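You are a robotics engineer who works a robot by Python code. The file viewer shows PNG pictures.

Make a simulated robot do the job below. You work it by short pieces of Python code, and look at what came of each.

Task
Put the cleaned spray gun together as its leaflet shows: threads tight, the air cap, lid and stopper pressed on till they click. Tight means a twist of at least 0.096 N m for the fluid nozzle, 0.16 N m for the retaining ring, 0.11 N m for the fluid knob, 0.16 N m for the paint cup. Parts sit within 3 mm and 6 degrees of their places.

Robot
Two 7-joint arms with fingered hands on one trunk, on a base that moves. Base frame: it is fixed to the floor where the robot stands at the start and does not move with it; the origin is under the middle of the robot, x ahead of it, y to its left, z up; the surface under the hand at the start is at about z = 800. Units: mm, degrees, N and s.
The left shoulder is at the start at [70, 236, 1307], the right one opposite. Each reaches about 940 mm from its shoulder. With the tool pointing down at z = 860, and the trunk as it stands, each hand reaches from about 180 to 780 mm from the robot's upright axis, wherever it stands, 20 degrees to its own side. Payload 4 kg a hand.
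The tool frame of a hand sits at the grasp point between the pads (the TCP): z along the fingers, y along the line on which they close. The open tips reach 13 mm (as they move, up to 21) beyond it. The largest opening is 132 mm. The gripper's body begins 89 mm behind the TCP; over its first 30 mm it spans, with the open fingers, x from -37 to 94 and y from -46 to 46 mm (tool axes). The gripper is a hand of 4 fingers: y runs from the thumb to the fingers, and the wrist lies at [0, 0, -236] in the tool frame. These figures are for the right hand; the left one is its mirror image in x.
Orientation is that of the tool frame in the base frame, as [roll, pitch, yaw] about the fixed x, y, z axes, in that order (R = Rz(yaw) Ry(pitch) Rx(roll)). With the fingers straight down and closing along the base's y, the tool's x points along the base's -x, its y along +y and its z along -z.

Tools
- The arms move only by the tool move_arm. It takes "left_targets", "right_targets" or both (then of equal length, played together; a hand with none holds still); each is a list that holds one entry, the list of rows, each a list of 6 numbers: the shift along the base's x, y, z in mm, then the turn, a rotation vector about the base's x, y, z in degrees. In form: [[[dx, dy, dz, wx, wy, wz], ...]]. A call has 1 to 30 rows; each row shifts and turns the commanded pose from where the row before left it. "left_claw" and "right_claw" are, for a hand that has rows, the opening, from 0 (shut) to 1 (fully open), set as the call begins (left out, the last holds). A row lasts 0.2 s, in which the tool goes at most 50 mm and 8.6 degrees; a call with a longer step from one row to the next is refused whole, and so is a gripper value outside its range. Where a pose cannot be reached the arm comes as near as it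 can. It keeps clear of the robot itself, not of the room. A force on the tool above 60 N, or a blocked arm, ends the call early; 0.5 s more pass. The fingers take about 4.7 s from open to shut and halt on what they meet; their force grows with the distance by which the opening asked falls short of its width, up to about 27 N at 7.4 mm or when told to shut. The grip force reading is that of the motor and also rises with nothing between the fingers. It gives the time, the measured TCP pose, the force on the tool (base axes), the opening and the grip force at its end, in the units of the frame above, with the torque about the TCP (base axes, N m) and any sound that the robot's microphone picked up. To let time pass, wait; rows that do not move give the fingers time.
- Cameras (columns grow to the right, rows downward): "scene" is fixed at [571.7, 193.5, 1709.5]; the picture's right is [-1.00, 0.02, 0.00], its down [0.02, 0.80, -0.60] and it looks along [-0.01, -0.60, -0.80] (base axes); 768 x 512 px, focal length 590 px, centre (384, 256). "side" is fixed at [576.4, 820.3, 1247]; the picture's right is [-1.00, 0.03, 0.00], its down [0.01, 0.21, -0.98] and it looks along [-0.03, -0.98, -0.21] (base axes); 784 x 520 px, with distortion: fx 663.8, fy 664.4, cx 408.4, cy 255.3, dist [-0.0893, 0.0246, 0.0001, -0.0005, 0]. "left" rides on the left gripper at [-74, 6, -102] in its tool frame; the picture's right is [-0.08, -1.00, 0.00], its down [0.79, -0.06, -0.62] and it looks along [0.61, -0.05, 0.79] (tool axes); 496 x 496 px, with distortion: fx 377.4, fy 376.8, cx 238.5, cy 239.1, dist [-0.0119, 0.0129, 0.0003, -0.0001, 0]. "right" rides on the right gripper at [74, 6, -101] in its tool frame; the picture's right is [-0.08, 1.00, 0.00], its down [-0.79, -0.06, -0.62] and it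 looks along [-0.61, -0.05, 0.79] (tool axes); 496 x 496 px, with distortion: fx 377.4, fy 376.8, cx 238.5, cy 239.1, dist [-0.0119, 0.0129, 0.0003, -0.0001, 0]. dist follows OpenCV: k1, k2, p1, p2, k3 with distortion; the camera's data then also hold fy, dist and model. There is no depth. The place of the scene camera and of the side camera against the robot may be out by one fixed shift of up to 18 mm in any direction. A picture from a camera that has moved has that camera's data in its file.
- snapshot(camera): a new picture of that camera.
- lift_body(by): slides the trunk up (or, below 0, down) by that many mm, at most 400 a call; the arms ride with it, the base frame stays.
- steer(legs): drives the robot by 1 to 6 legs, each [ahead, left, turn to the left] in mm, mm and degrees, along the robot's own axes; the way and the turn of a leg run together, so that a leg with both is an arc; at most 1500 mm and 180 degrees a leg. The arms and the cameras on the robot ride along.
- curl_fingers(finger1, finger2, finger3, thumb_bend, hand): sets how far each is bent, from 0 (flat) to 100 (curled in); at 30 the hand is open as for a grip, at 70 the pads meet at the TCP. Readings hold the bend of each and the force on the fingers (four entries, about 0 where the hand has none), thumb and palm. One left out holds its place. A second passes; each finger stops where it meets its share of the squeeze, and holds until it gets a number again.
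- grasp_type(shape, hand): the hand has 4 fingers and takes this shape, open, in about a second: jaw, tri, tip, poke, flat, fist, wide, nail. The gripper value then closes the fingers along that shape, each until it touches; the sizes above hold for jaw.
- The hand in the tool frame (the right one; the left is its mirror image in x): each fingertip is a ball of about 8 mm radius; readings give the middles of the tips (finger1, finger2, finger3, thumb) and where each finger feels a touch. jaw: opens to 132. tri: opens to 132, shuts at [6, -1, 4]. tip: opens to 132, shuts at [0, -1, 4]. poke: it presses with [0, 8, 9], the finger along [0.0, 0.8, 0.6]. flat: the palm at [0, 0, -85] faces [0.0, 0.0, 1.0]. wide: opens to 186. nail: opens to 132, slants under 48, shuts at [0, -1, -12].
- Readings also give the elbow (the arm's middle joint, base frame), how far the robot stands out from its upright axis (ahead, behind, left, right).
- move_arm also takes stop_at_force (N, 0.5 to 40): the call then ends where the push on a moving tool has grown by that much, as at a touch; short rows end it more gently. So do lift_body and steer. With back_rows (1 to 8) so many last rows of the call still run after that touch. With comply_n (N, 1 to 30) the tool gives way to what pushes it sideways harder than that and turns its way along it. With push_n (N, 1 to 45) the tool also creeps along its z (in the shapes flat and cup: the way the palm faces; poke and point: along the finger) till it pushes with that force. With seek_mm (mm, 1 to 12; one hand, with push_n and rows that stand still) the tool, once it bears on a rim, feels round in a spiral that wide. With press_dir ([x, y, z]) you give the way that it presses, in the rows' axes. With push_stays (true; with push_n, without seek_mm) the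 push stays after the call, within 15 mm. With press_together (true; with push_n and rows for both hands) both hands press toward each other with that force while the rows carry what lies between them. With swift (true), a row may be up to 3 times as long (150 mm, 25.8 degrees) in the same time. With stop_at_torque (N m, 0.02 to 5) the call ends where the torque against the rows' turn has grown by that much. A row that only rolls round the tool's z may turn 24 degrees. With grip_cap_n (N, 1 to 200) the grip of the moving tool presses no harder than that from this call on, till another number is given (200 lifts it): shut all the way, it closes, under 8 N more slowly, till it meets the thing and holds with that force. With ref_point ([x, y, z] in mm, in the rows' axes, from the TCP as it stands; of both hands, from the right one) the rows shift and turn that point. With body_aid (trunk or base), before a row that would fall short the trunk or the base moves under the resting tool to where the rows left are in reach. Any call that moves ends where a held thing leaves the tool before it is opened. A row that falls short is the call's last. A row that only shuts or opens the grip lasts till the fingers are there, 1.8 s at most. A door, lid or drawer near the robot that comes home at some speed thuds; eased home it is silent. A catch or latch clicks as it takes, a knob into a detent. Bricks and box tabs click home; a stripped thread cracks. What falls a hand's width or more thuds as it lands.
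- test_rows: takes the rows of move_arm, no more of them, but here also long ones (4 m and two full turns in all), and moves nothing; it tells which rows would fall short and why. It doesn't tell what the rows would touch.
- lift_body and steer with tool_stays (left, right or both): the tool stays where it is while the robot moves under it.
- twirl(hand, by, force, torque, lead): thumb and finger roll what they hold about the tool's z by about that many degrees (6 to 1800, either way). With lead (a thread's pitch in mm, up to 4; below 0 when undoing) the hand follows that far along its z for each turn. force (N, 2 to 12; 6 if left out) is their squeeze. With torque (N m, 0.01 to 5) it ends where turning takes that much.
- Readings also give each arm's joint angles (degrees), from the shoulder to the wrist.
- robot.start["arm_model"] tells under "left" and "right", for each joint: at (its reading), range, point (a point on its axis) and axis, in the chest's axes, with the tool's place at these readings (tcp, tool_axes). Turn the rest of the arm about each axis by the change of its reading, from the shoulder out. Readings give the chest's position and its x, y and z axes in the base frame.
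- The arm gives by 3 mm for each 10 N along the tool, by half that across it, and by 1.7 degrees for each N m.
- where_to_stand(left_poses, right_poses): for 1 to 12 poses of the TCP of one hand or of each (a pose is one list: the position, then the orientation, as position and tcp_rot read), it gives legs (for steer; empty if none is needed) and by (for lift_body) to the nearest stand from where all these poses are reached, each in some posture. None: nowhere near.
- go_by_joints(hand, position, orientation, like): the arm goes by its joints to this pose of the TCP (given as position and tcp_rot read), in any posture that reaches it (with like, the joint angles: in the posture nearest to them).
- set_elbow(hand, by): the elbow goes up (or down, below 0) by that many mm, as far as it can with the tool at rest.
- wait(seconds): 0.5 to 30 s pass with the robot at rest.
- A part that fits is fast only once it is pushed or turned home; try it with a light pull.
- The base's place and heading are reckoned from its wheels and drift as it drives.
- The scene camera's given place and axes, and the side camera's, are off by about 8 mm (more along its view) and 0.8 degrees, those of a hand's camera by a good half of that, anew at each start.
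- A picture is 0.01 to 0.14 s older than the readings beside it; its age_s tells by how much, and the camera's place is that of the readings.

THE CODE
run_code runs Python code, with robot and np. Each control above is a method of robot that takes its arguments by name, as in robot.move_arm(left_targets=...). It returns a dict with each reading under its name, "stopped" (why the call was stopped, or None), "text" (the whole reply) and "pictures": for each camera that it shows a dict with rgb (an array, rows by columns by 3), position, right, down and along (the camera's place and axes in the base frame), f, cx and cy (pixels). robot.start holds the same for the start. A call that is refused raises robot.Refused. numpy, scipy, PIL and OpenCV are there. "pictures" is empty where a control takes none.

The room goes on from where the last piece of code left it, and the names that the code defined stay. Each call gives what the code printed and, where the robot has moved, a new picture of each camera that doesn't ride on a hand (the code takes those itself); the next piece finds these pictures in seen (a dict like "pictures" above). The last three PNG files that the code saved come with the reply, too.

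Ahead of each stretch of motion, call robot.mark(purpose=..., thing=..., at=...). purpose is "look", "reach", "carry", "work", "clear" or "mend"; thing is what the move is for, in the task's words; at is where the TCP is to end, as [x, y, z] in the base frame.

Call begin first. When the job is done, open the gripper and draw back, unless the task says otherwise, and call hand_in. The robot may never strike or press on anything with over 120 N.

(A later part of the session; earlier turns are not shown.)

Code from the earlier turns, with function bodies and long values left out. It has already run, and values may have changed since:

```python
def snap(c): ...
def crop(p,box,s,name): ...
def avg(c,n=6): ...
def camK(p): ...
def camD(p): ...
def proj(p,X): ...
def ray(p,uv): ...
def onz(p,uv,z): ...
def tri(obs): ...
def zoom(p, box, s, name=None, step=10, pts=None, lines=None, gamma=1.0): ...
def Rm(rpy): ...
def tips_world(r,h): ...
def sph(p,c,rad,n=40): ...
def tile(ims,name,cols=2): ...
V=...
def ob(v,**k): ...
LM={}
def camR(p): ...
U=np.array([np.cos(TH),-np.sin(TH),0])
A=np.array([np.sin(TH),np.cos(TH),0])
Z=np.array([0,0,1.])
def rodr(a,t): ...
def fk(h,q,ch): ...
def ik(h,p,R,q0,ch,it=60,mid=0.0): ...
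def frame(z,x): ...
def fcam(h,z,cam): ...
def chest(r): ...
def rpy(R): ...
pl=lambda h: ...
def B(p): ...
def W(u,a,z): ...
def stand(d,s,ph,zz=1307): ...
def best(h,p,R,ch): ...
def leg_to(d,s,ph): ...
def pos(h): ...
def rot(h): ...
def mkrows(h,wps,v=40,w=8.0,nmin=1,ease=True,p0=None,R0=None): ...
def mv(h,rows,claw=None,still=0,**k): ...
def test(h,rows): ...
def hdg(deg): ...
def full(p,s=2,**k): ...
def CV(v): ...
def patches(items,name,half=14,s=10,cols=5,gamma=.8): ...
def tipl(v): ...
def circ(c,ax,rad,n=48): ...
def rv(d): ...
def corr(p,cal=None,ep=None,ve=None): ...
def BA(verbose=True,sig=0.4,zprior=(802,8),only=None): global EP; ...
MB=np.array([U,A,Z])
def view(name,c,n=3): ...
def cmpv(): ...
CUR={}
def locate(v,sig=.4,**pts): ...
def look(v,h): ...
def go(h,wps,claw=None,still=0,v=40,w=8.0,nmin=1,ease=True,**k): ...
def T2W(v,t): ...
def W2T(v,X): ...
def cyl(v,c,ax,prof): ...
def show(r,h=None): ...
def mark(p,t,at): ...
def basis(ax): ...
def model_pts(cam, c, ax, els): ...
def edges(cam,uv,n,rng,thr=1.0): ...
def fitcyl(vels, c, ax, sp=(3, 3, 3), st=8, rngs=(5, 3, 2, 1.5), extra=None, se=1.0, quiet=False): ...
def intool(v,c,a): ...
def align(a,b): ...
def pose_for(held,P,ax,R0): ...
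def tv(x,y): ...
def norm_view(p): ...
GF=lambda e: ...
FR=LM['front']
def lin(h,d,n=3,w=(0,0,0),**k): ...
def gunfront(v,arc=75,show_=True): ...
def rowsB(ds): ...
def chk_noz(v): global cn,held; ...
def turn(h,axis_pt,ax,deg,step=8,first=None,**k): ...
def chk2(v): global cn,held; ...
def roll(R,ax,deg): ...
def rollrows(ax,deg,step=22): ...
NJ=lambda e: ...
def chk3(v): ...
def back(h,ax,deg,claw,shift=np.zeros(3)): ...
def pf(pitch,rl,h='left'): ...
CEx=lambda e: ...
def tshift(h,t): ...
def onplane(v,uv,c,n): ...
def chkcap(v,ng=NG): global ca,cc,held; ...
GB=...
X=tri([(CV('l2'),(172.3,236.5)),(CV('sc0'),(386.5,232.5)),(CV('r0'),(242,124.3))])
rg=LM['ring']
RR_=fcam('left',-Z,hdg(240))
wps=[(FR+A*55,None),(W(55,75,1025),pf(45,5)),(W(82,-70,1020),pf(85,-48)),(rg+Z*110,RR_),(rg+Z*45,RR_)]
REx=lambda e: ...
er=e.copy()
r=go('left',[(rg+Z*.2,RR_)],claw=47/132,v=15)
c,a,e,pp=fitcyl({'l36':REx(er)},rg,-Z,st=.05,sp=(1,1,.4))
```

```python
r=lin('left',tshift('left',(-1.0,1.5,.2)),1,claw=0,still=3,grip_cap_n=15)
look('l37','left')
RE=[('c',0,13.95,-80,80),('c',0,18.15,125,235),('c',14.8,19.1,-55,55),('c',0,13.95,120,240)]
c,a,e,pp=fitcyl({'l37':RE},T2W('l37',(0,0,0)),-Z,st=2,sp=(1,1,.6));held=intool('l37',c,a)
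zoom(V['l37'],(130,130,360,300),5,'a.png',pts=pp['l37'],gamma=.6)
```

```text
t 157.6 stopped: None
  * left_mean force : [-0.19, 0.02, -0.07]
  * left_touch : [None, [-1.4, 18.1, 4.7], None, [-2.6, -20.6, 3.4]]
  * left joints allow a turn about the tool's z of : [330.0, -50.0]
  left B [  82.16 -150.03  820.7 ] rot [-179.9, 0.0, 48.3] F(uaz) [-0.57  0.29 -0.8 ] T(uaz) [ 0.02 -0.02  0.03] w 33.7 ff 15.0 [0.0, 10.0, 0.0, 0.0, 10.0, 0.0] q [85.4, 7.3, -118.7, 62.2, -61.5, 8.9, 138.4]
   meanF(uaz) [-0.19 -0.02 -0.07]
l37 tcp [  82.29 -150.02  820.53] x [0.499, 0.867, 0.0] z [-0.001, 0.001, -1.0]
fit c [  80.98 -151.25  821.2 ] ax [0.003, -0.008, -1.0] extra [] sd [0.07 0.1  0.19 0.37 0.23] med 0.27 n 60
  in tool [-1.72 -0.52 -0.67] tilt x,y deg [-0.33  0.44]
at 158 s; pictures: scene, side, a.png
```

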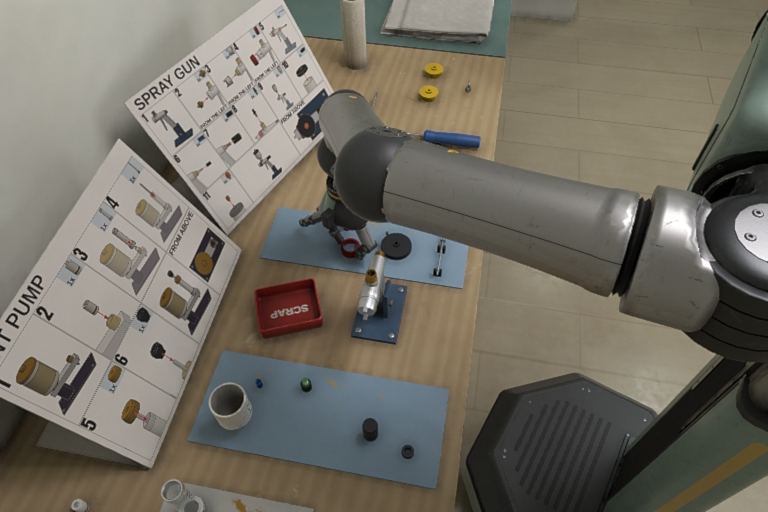

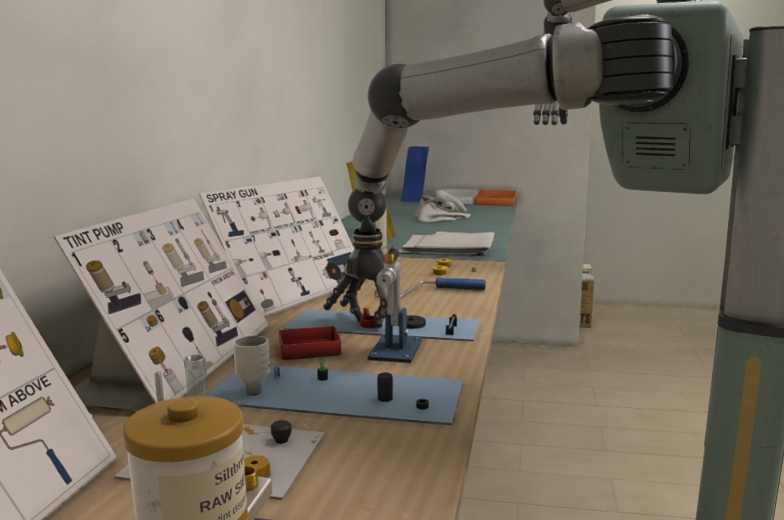

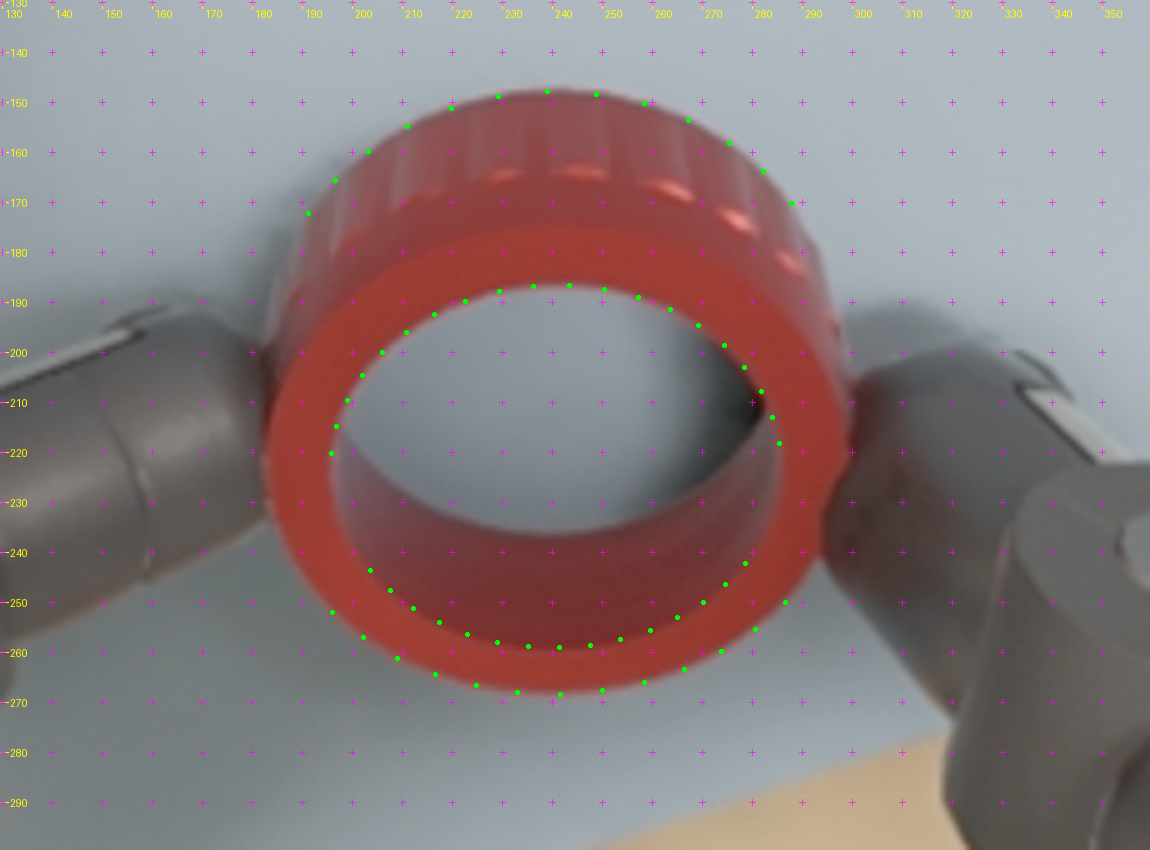

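```python
def fitheld(v,els,held,st=3,rngs=(5,3,2,1.5)):
    c,a,e,pp=fitcyl({v:els},T2W(v,held[0]),CV(v)['Rt']@held[1],st=st,sp=(1.5,1.5,1.5),rngs=rngs);return intool(v,c,a),c,a,pp[v]
mark('carry','retaining ring',FR+A*8)
r=go('left',[(rg+Z*60,None)],v=18)
look('l38','left');h2,c,a,pp=fitheld('l38',RE,held)
zoom(V['l38'],(130,130,360,300),4,'b.png',pts=pp,gamma=.6)
if np.linalg.norm(h2[0]-held[0])<2:
    held=h2
    r=go('left',[(W(84,-120,985),None),(W(84,-40,1030),pf(80,-60)),(W(55,95,1020),pf(40,-60)),(FR+A*75+Z*8,pf(8,-60)),pose_for(held,FR+A*52,-A,pf(0,-60))],still=1)
    look('l39','left')
    CG=[('c',-2.3,13.1,-70,70),('c',-2.3,15,-70,70),('s',2,11,14.7,1),('s',2,11,14.7,-1)]
    g,_,_,pg=fitcyl({'l39':CG},FR,-A,st=.05,sp=(.7,.7,.7),rngs=(3,2,1.5));locate('l39',front=proj(CV('l39'),g)[0])
    held,c,a,pp=fitheld('l39',RE,held);print('top rel',MB@(c-FR),'bottom rel',MB@(c+16*a-FR))
    zoom(V['l39'],(130,80,360,300),5.5,'a.png',pts=np.vstack([pp,pg['l39']]),gamma=.6)
```

```text
t 159.0 stopped: None
  * left_touch : [None, [-2.0, 19.1, 4.2], None, [-2.4, -18.9, 2.8]]
  * left joints allow a turn about the tool's z of : [330.0, -40.0]
  left B [  80.9  -151.82  879.  ] rot [-179.9, 0.0, 48.3] F(uaz) [-0.46  0.72 -0.9 ] T(uaz) [0.01 0.04 0.04] w 34.6 ff 6.6 [0.1, 6.4, 0.1, 0.1, 6.5, 0.0] q [91.3, 9.6, -116.5, 68.5, -65.7, 10.5, 140.9]
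l38 tcp [  81.54 -152.01  879.13] x [0.499, 0.866, -0.0] z [-0.002, 0.001, -1.0]
fit c [  80.82 -153.87  880.02] ax [-0.006, -0.004, -1.0] extra [] sd [0.06 0.1  0.18 0.37 0.22] med 0.24 n 61
  in tool [-1.97  0.3  -0.89] tilt x,y deg [-0.35 -0.08]
t 163.8 stopped: None
  * left_touch : [None, [-1.5, 19.3, 4.8], None, [-1.7, -18.6, 4.9]]
  * left joints allow a turn about the tool's z of : [310.0, -40.0]
  left B [ -0.49  97.27 959.  ] rot [90.9, 60.1, -10.5] F(uaz) [-0.23 -0.36 -0.3 ] T(uaz) [-0.02 -0.01  0.  ] w 32.8 ff 6.5 [0.0, 6.4, 0.1, 0.1, 6.6, 0.0] q [56.5, 74.6, -120.1, 91.6, 47.8, 54.4, 132.4]
l39 tcp [ -0.83  97.34 958.23] x [0.499, 0.011, -0.867] z [0.009, -1.0, -0.008]
fit c [ -0.56  46.79 960.42] ax [-0.0, -1.0, -0.0] extra [] sd [0.11 0.59 0.2  0.05 0.05] med 0.12 n 30
res {'front': [0.0, 0.1]} ve [ 0.23  0.28 -0.57] [0.01 0.   0.  ]
l39 tcp [ -0.6   97.62 957.66] x [0.499, 0.011, -0.867] z [0.009, -1.0, -0.008]
fit c [ -1.99  98.41 959.88] ax [-0.007, -1.0, -0.015] extra [] sd [0.06 0.2  0.11 0.36 0.3 ] med 0.24 n 57
  in tool [-2.61 -0.1  -0.82] tilt x,y deg [-0.13 -0.99]
top rel [-1.7  51.44  0.11] bottom rel [-1.81 35.44 -0.13]
at 164 s; pictures: scene, side, b.png, a.png
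```

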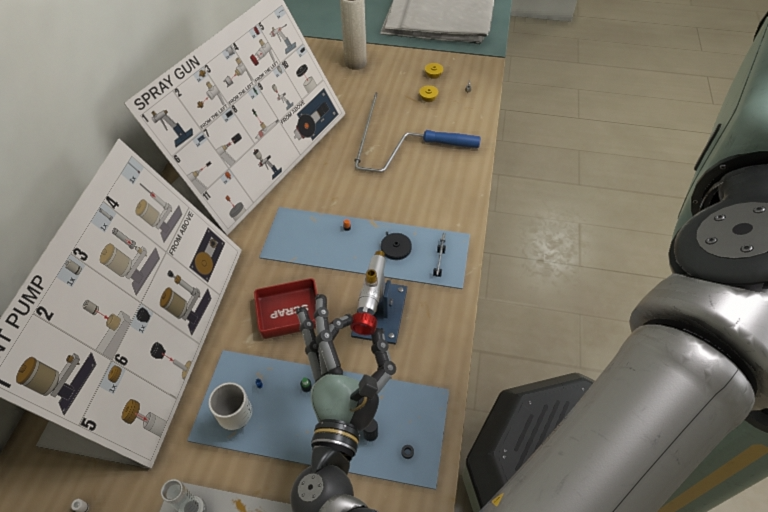

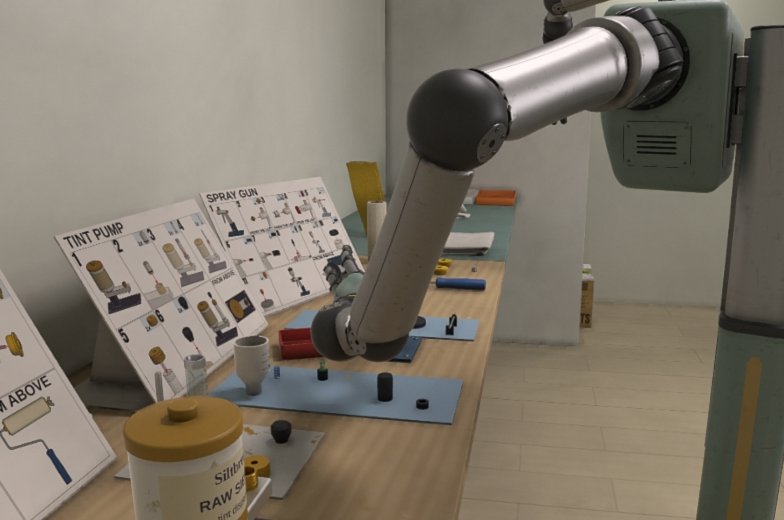

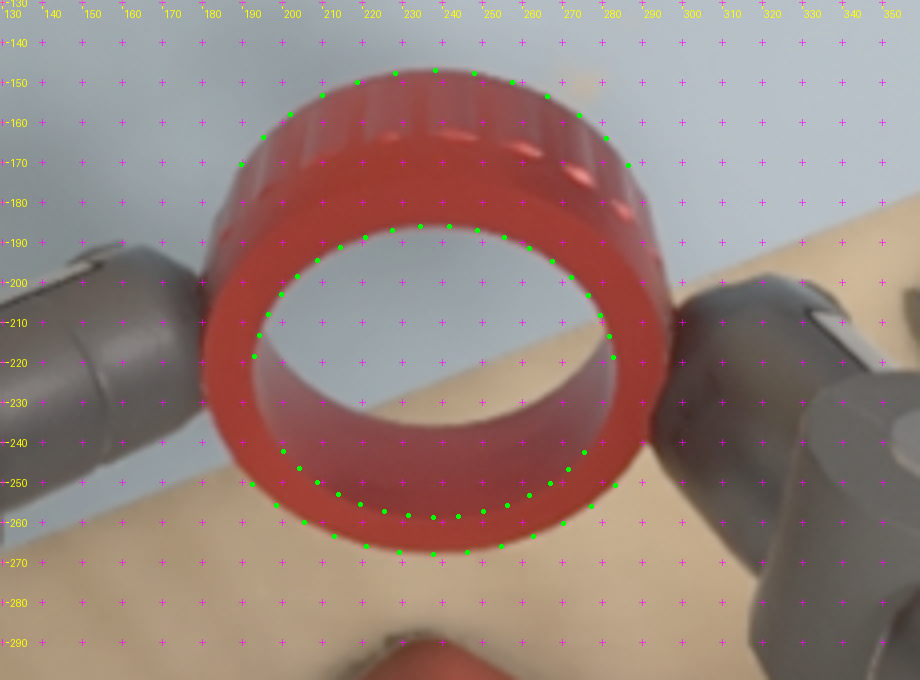

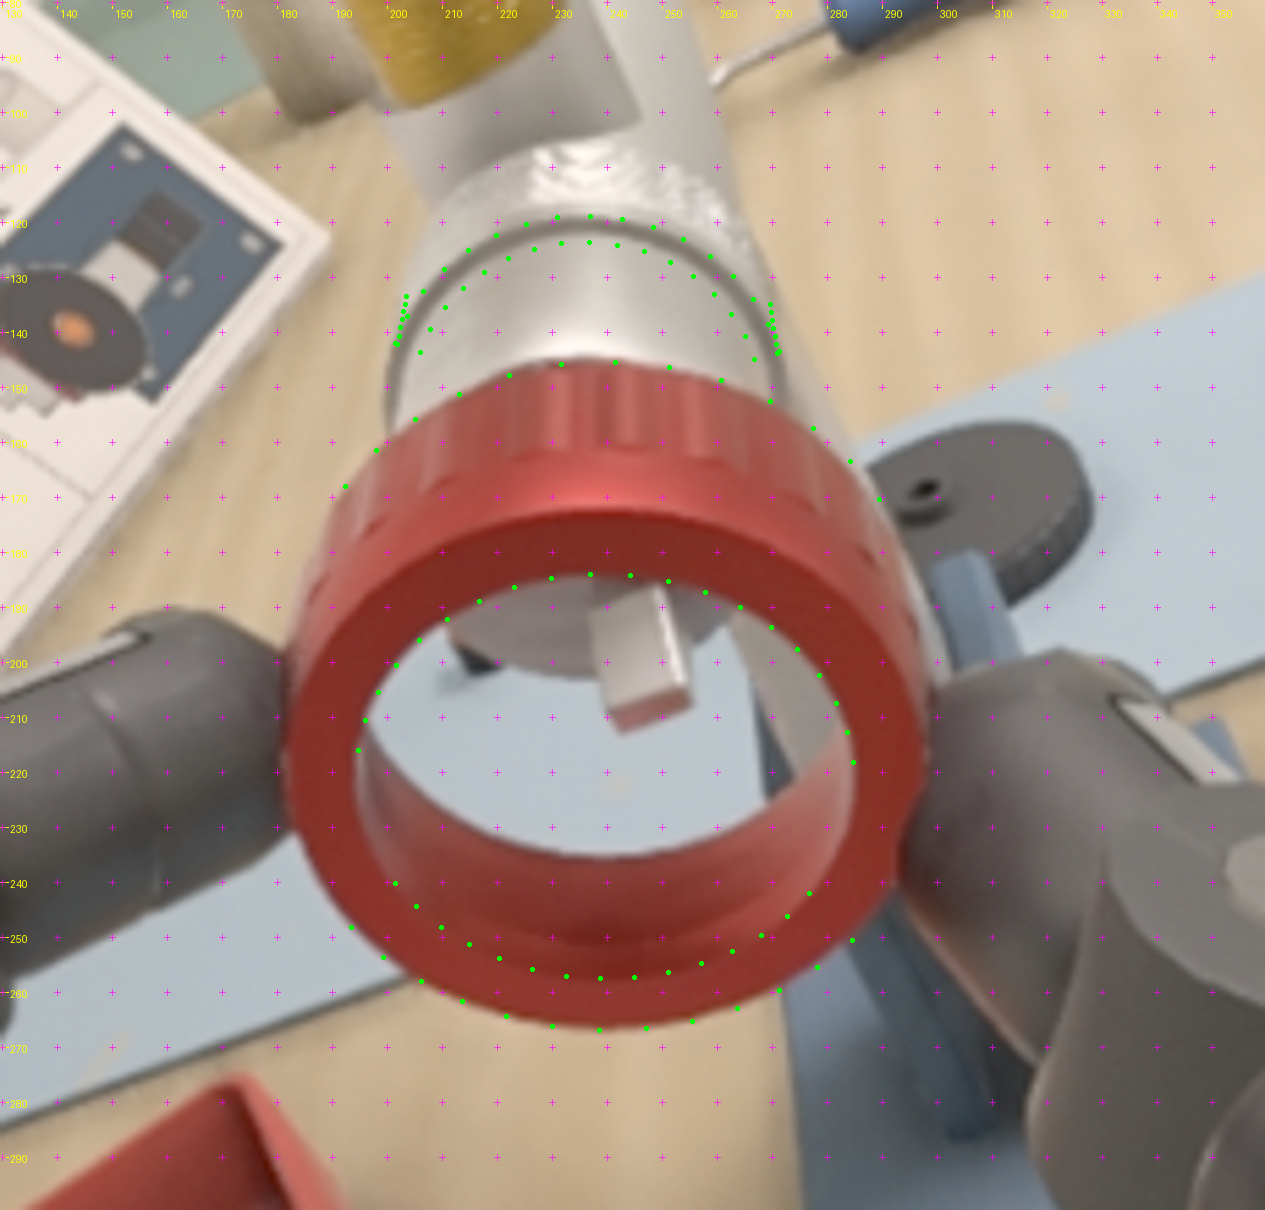

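```python
CUR.clear()
r=mv('left',rowsB([(.8,-3,0),(.7,-3,0)]+[(0,-3.5,0)]*4),still=1,stop_at_force=2.5)
IN=[('s',2,13,7.75,1),('s',2,13,7.75,-1),('c',14.2,7.75,-60,60)]
def chkring(v,ge):
    global held,cc,ca
    look(v,'left')
    g,_,_,pg=fitcyl({v:ge},FR,-A,st=.05,sp=(.7,.7,.7),rngs=(3,2,1.5),quiet=True);locate(v,front=proj(CV(v),g)[0])
    held,cc,ca,pp=fitheld(v,RE,held);print('top rel',MB@(cc-FR),'bottom rel',MB@(cc+16*ca-FR))
    zoom(V[v],(130,90,360,320),5.5,'a.png',pts=np.vstack([pp,pg[v]]),gamma=.6)
chkring('l40',CG)
```

```text
t 165.4 stopped: None
  * left_touch : [None, [-1.7, 19.2, 4.5], None, [-1.5, -19.0, 3.4]]
  * left joints allow a turn about the tool's z of : [310.0, -50.0]
  left B [  1.19  77.6  956.6 ] rot [90.9, 60.1, -10.6] F(uaz) [ 0.21  0.45 -0.6 ] T(uaz) [ 0.01 -0.03  0.  ] w 32.8 ff 7.5 [0.0, 6.4, 0.0, 0.0, 6.5, 0.1] q [57.5, 73.4, -120.0, 92.9, 45.4, 52.3, 130.7]
l40 tcp [  1.71  77.6  956.73] x [0.498, 0.01, -0.867] z [0.008, -1.0, -0.007]
res {'front': [-0.1, -0.0]} ve [ 0.42 -0.07  0.34] [-0.  0.  0.]
l40 tcp [  2.14  77.54 957.07] x [0.498, 0.01, -0.867] z [0.008, -1.0, -0.007]
fit c [  0.82  78.17 959.2 ] ax [0.004, -1.0, -0.011] extra [] sd [0.06 0.19 0.11 0.34 0.31] med 0.24 n 59
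  in tool [-2.5  -0.08 -0.66] tilt x,y deg [ 0.09 -0.3 ]
top rel [ 1.11 31.2  -0.57] bottom rel [ 1.17 15.2  -0.75]
at 165 s; pictures: scene, side, a.png
```

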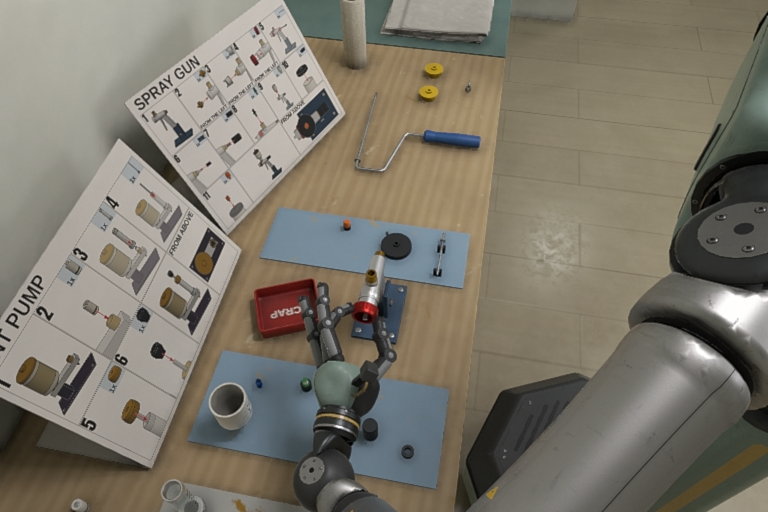

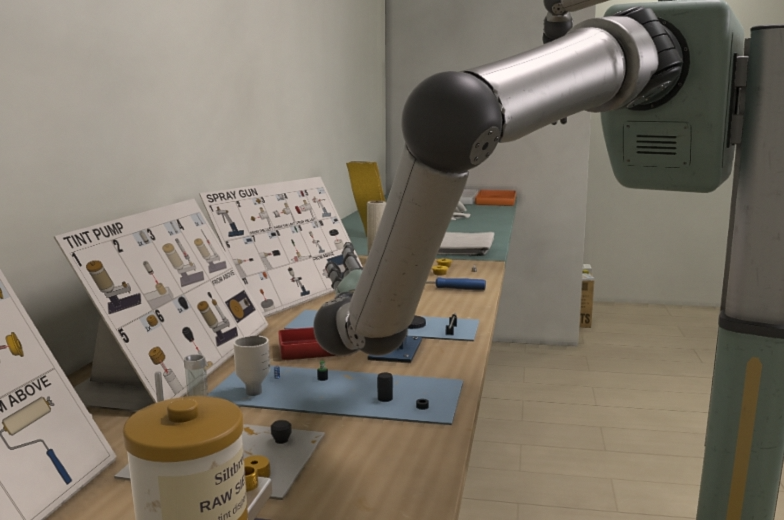

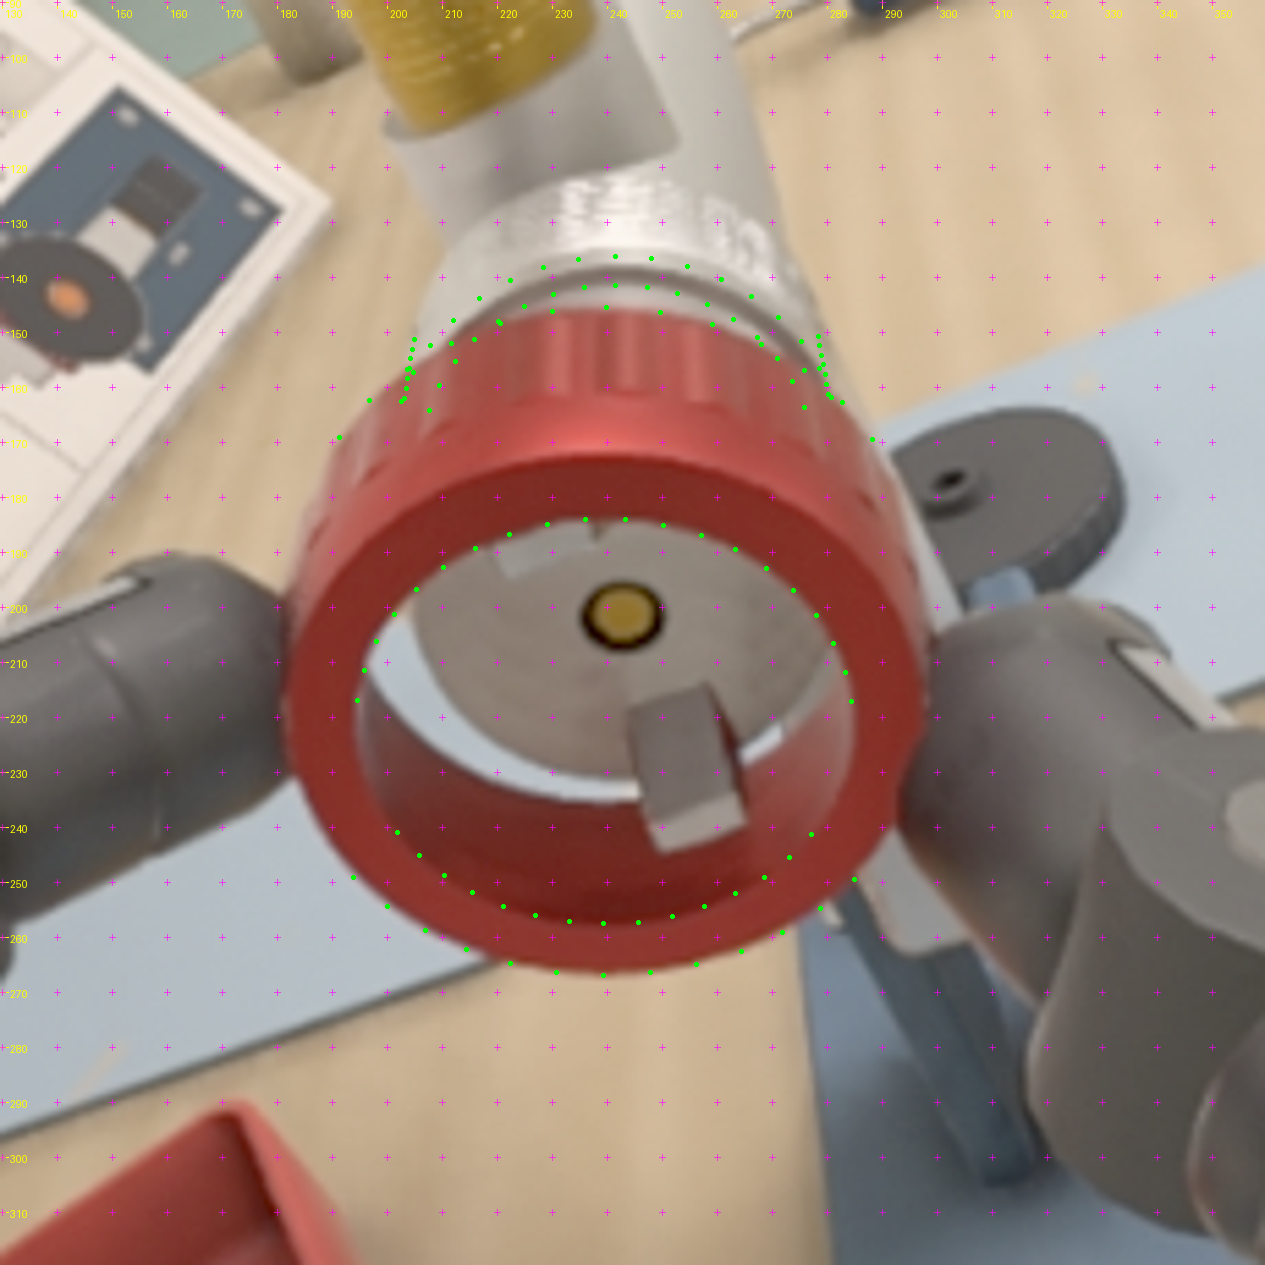

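```python
CUR.clear()
r=mv('left',rowsB([(-.5,-2.5,.3),(-.4,-3,.2),(0,-3,0),(0,-2.5,0)]+[(0,-1.5,0)]*11),stop_at_force=3)
CT=[('c',-20,2.5,0,352),('c',-20,12.65,100,260)]
chkring('l41',CT)
```

```text
t 168.6 stopped: stopped in row 13 (left hand): the force on the tool changed by as much as was asked; the commanded pose now lies on the row's line, as far along as the tool got
  * left_touch : [None, [-0.8, 18.7, 5.1], None, [-1.4, -18.9, 2.9]]
  * left joints allow a turn about the tool's z of : [310.0, -50.0]
  * stopped in row 13 (left hand) : the force on the tool changed by as much as was asked; the commanded pose now lies on the row's line, as far along as the tool got
  left B [ -0.06  56.8  957.6 ] rot [90.9, 60.1, -10.5] F(uaz) [-0.09  1.41 -1.4 ] T(uaz) [-0.01  0.01  0.  ] w 32.9 ff 9.6 [0.0, 8.4, 0.0, 0.0, 8.8, 0.0] q [58.4, 72.3, -119.8, 94.9, 42.8, 49.6, 128.4]
l41 tcp [  0.64  56.53 958.25] x [0.499, 0.012, -0.866] z [0.01, -1.0, -0.008]
res {'front': [0.0, 0.0]} ve [ 0.07  0.17 -0.26] [ 0. -0.  0.]
l41 tcp [  0.71  56.7  958.  ] x [0.499, 0.012, -0.866] z [0.01, -1.0, -0.008]
fit c [ -0.2   56.45 959.54] ax [-0.003, -1.0, 0.019] extra [] sd [0.07 0.26 0.13 0.35 0.33] med 0.16 n 39
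  in tool [-1.8  -0.02  0.23] tilt x,y deg [-1.72  0.12]
top rel [ 0.09  9.48 -0.22] bottom rel [ 0.04 -6.52  0.08]
at 169 s; pictures: scene, side, a.png
```

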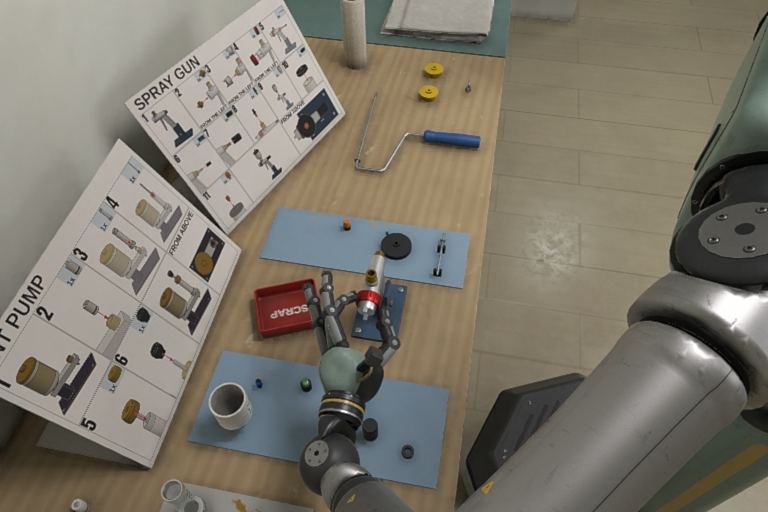

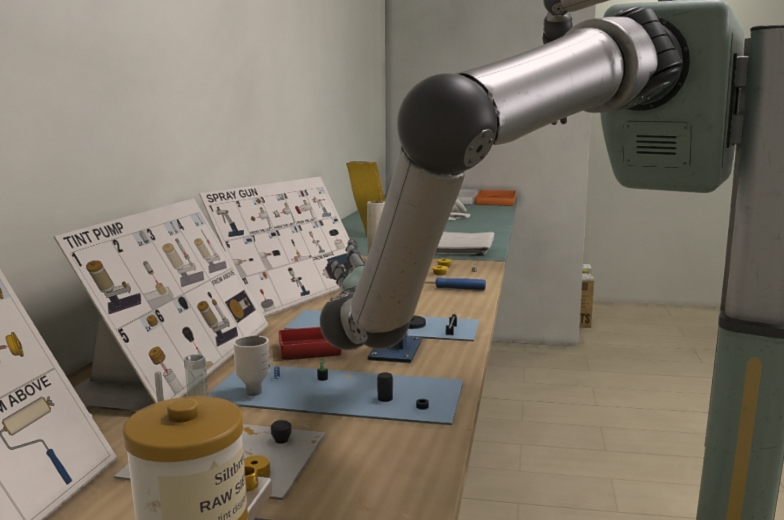

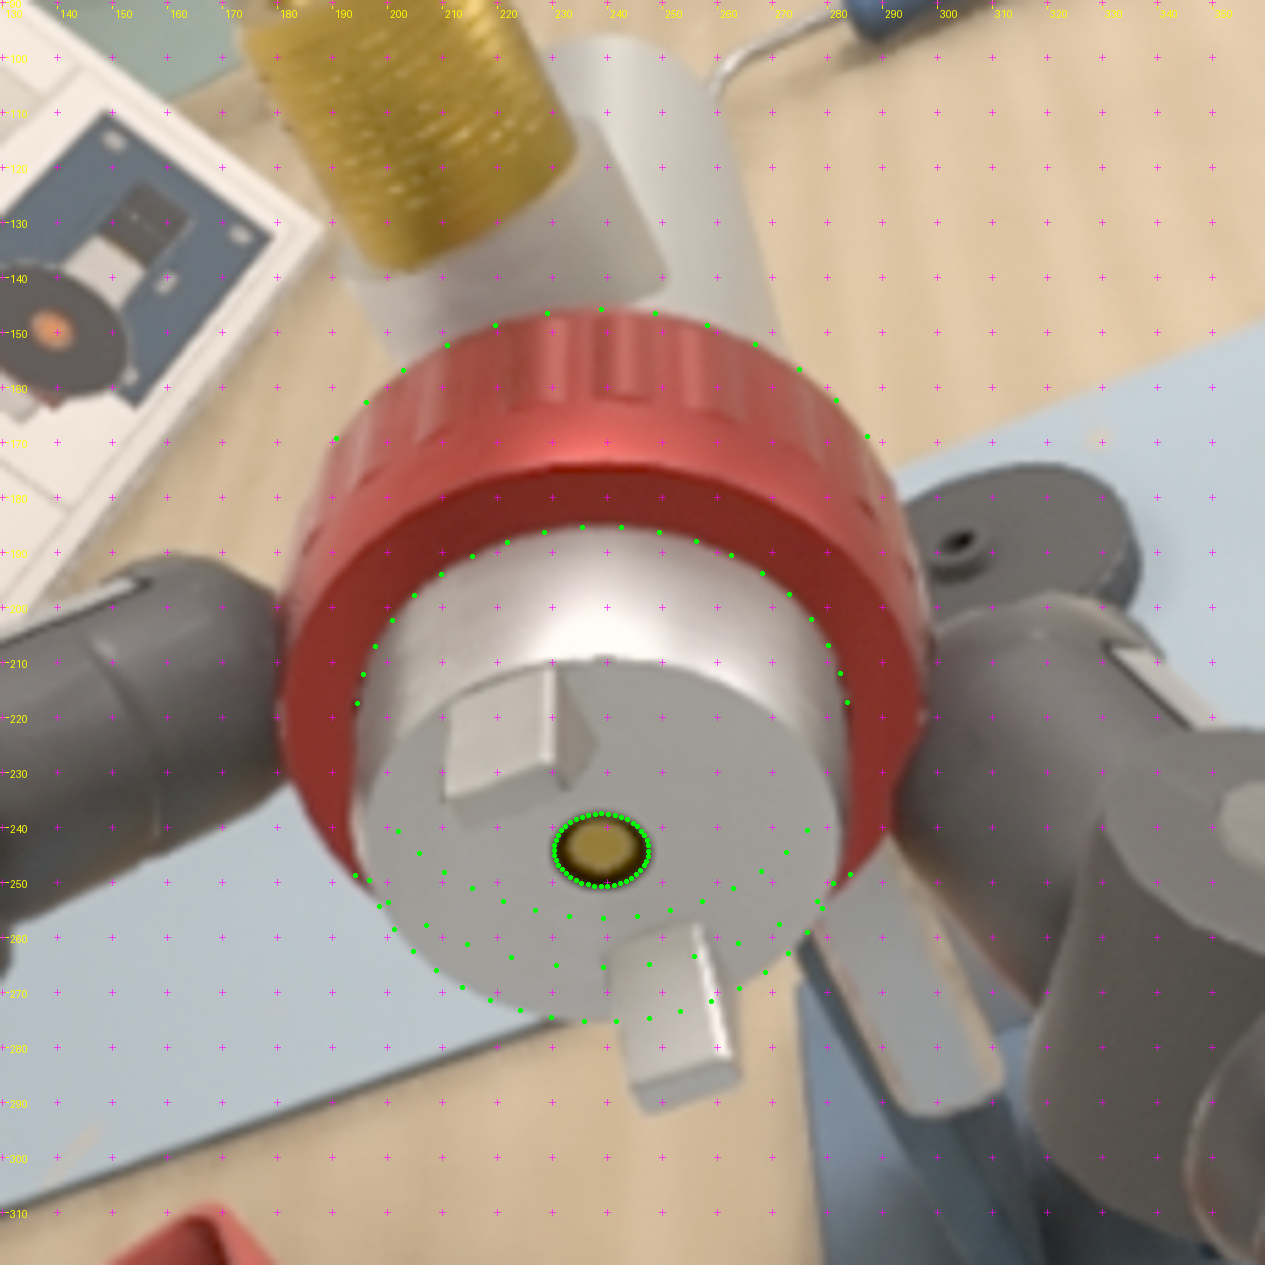

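```python
mark('work','retaining ring',FR+A*7)
RJ=lambda e:[('c',-20,2.5,0,352),('c',-20,12.65,100,260),('c',-e[0],13.95,-75,75),('c',-e[0],17.9,-60,60),('c',14.8-e[0],19.1,-55,55)]
def chkr(v,g=8):
    look(v,'left')
    c,a,e,pp=fitcyl({v:CT},FR,-A,st=.05,sp=(.7,.7,.7),rngs=(7,5,3,2),quiet=True)
    c,a,e,pp=fitcyl({v:RJ},c,-A,st=.05,sp=(.7,.7,.7),extra=[g],se=2,rngs=(4,3,2,1.5));print('face in tool',W2T(v,c),'tcp-face',MB@(CV(v)['tcp']-c))
    cc=c+A*20
    zoom(V[v],(130,110,360,320),5,'a.png',pts=pp[v],gamma=.6,lines=[proj(CV(v),[cc-Z*14+U*k,cc+Z*14+U*k]) for k in (-2.8,2.8)]);return c,e[0]
c,g=chkr('l41',9.5)
r=turn('left',c,-A,230,push_n=3,press_dir=list(-A),stop_at_torque=0.15)
c,g=chkr('l42',g-.7)
if not r['stopped'] and np.abs(W2T('l42',c)[:2]).max()<4:
    r=turn('left',c,-A,56,push_n=3,press_dir=list(-A),stop_at_torque=0.15)
    c,g=chkr('l43',g)
```

```text
res {'front': [0.0, 0.0]} ve [ 0.07  0.17 -0.26] [ 0. -0.  0.]
l41 tcp [  0.71  56.7  958.  ] x [0.499, 0.012, -0.866] z [0.01, -1.0, -0.008]
fit c [ -0.27  46.85 959.77] ax [-0.0, -1.0, 0.001] extra [10.28] sd [0.08 0.2  0.15 0.05 0.07 0.15] med 0.23 n 107
face in tool [-2.14 -0.02  9.82] tcp-face [ 0.99  9.85 -1.77]
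t 174.8 stopped: None
  * left_touch : [None, [-1.2, 18.6, 4.9], None, [-2.4, -18.7, 2.6]]
  * left joints allow a turn about the tool's z of : [80.0, -280.0]
  left B [ -2.43  55.89 960.2 ] rot [-90.2, -10.0, 167.6] F(uaz) [-2.94  2.35  0.5 ] T(uaz) [0.03 0.03 0.02] w 32.3 ff 14.9 [0.0, 14.5, 0.0, 0.0, 14.0, 0.1] q [74.0, 65.5, -145.1, 92.2, 60.5, 45.4, -92.7]
l42 tcp [ -3.33  56.   960.85] x [-0.985, 0.009, 0.174] z [-0.01, -1.0, -0.004]
fit c [ -0.91  47.41 960.15] ax [0.012, -1.0, -0.003] extra [9.44] sd [0.16 0.19 0.05 0.2  0.05 0.14] med 0.01 n 104
face in tool [-2.59  0.22  8.56] tcp-face [-2.43  8.58  0.7 ]
t 176.6 stopped: None
  * left_touch : [None, [-1.2, 19.0, 5.2], None, [-1.8, -19.3, 2.2]]
  * left joints allow a turn about the tool's z of : [20.0, -340.0]
  left B [ -2.84  55.91 957.  ] rot [-90.7, 45.9, 167.3] F(uaz) [-0.9   2.36  0.4 ] T(uaz) [-0.01  0.05 -0.01] w 32.3 ff 15.2 [0.0, 13.9, 0.1, 0.0, 14.2, 0.1] q [75.2, 64.2, -148.1, 91.8, 62.8, 43.9, -147.9]
l43 tcp [ -3.02  55.95 957.47] x [-0.695, 0.009, -0.719] z [-0.005, -1.0, -0.008]
fit c [ -1.21  47.54 959.18] ax [0.0, -1.0, 0.0] extra [9.19] sd [0.14 0.21 0.12 0.06 0.06 0.15] med 0.04 n 107
face in tool [-2.58  0.09  8.39] tcp-face [-1.82  8.41 -1.72]
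at 177 s; pictures: scene, side, a.png
```

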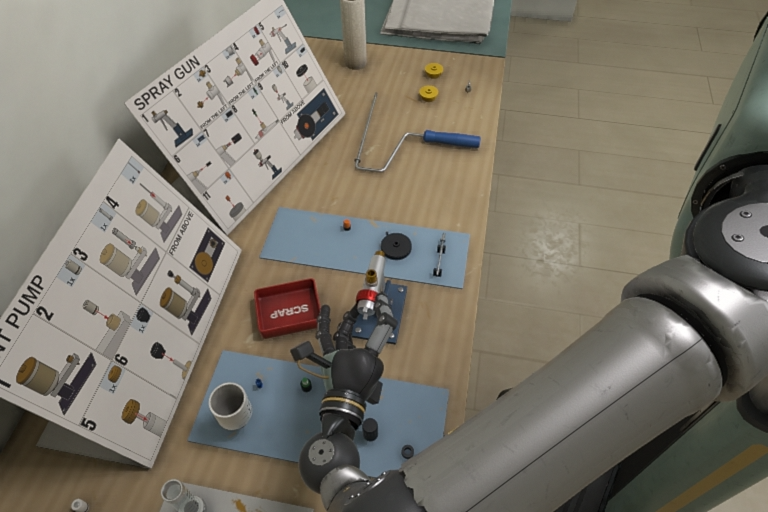

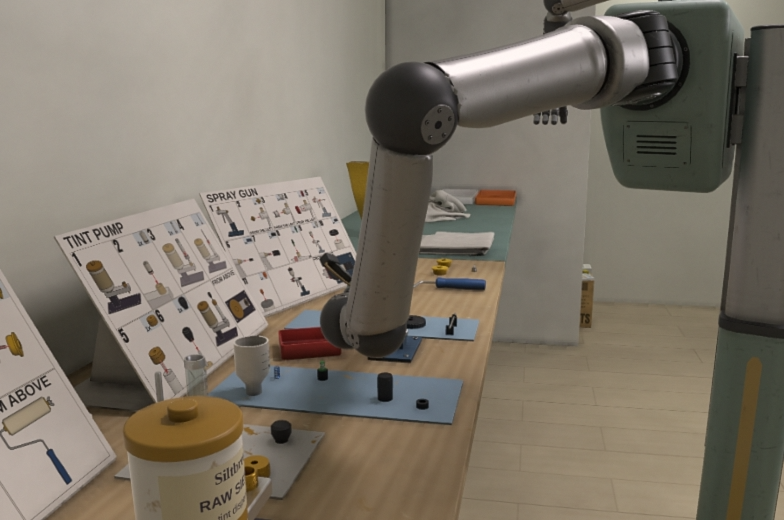

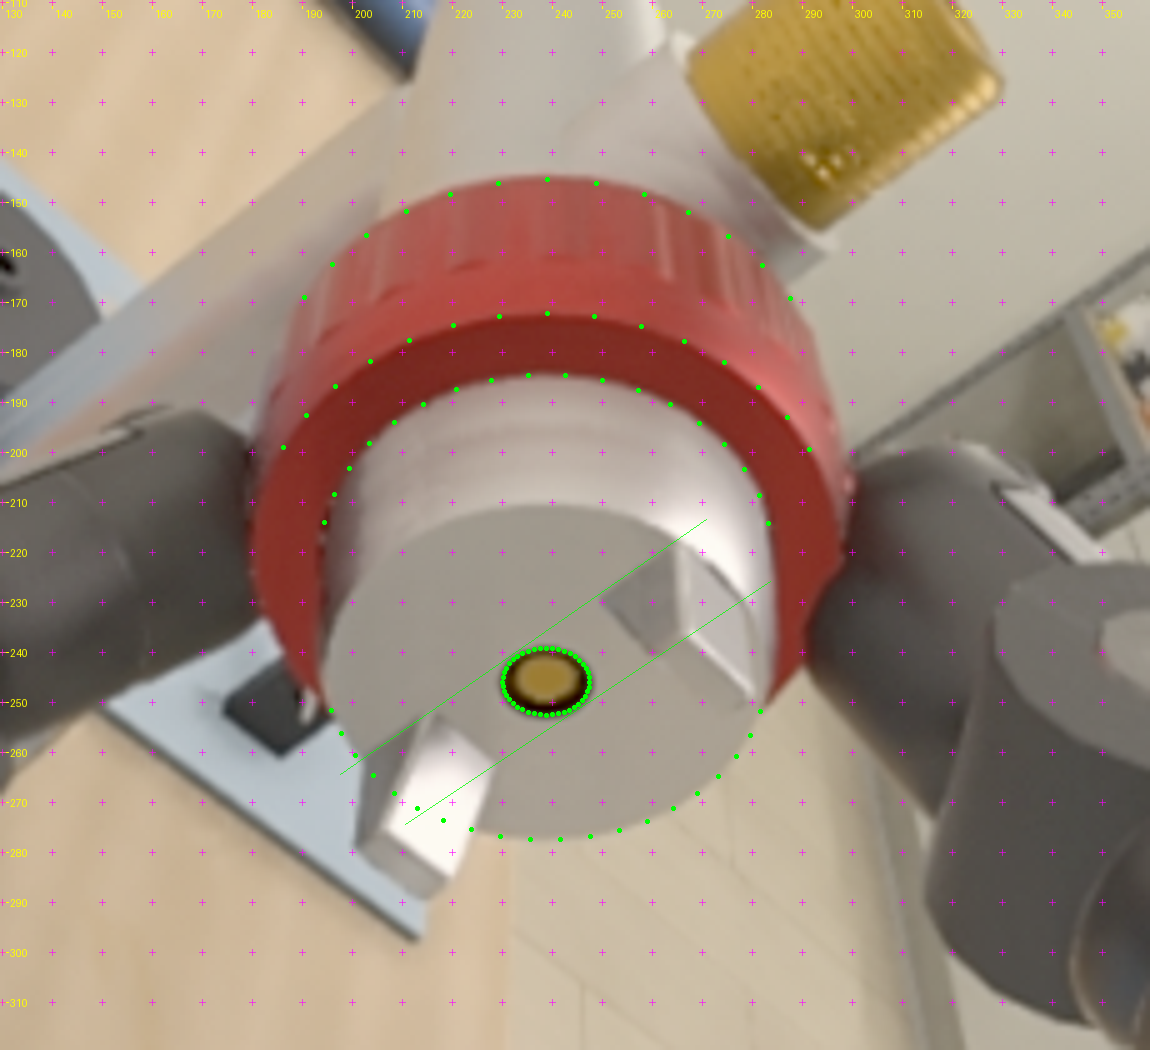

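```python
def back2(h,deg,claw,shift):
    CUR.pop(h,None)
    rows=[[0]*6,list(shift)+[0,0,0]]+rollrows(rot(h)[:,2],-deg); return mv(h,rows,claw=claw)
def spin(h,deg,step,**k):
    CUR.pop(h,None);n=int(np.ceil(deg/step)); return mv(h,[[0,0,0]+list(rot(h)[:,2]*deg/n)]*n,**k)
def ring_stroke(i,deg=285):
    global c,g,r
    d=c+A*g-CUR['left'][0]
    r=back2('left',deg,47/132,d)
    c,g=chkr(f'l{i}',g);d=c+A*(g-.3)-CUR['left'][0]
    r=lin('left',MB@d*.7,1,claw=0,still=2,grip_cap_n=8)
    r=spin('left',285,9.5,stop_at_torque=0.11)
    c,g=chkr(f'l{i+1}',g-1)
ring_stroke(44)
```

```text
t 181.2 stopped: None
  * left joints allow a turn about the tool's z of : [310.0, -60.0]
  left B [  1.03  54.98 959.5 ] rot [90.7, 59.2, -11.7] F(uaz) [ 0.24 -0.15  0.2 ] T(uaz) [ 0.   -0.02  0.02] w 47.8 ff 0.1 [0.1, 0.0, 0.0, 0.0, 0.0, 0.1] q [31.4, 74.7, -82.6, 96.5, 22.4, 53.6, 117.4]
l44 tcp [  0.46  55.26 959.99] x [0.511, 0.001, -0.86] z [-0.008, -1.0, -0.006]
fit c [  0.2   47.64 959.4 ] ax [-0.0, -1.0, 0.0] extra [9.31] sd [0.08 0.2  0.16 0.05 0.06 0.14] med 0.24 n 106
face in tool [ 0.37 -0.45  7.63] tcp-face [0.26 7.62 0.59]
t 182.3 stopped: None
  * left_mean force : [-0.06, 0.05, -0.1]
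  * left_touch : [None, [-0.2, 18.1, 6.4], None, [0.0, -18.7, 4.1]]
  * left joints allow a turn about the tool's z of : [310.0, -60.0]
  left B [ -2.26  57.05 958.5 ] rot [90.7, 58.9, -11.6] F(uaz) [ 0.12  1.35 -0.7 ] T(uaz) [0.01 0.01 0.02] w 32.5 ff 8.3 [0.1, 1.7, 0.1, 0.1, 1.6, 0.0] q [31.3, 74.8, -82.6, 96.4, 22.7, 53.8, 117.2]
   meanF(uaz) [-0.07  0.04 -0.1 ]
t 188.7 stopped: None
  * left_touch : [None, [-0.6, 17.7, 4.8], None, [-0.8, -19.0, 4.2]]
  * left joints allow a turn about the tool's z of : [20.0, -340.0]
  left B [ -1.1   55.87 959.4 ] rot [-90.6, 46.2, 167.5] F(uaz) [ 0.48 -0.82  0.1 ] T(uaz) [-0.03  0.03 -0.02] w 31.3 ff 8.7 [0.1, 7.8, 0.1, 0.0, 6.9, 0.1] q [63.1, 71.1, -126.4, 94.3, 46.5, 49.4, -155.8]
l45 tcp [ -1.29  56.63 960.03] x [-0.692, 0.008, -0.721] z [-0.004, -1.0, -0.007]
fit c [ -1.37  47.69 959.96] ax [0.0, -1.0, 0.0] extra [8.13] sd [0.15 0.22 0.14 0.06 0.06 0.16] med 0.23 n 105
face in tool [ 0.04 -0.03  8.95] tcp-face [0.08 8.95 0.07]
at 189 s; pictures: scene, side, a.png
```

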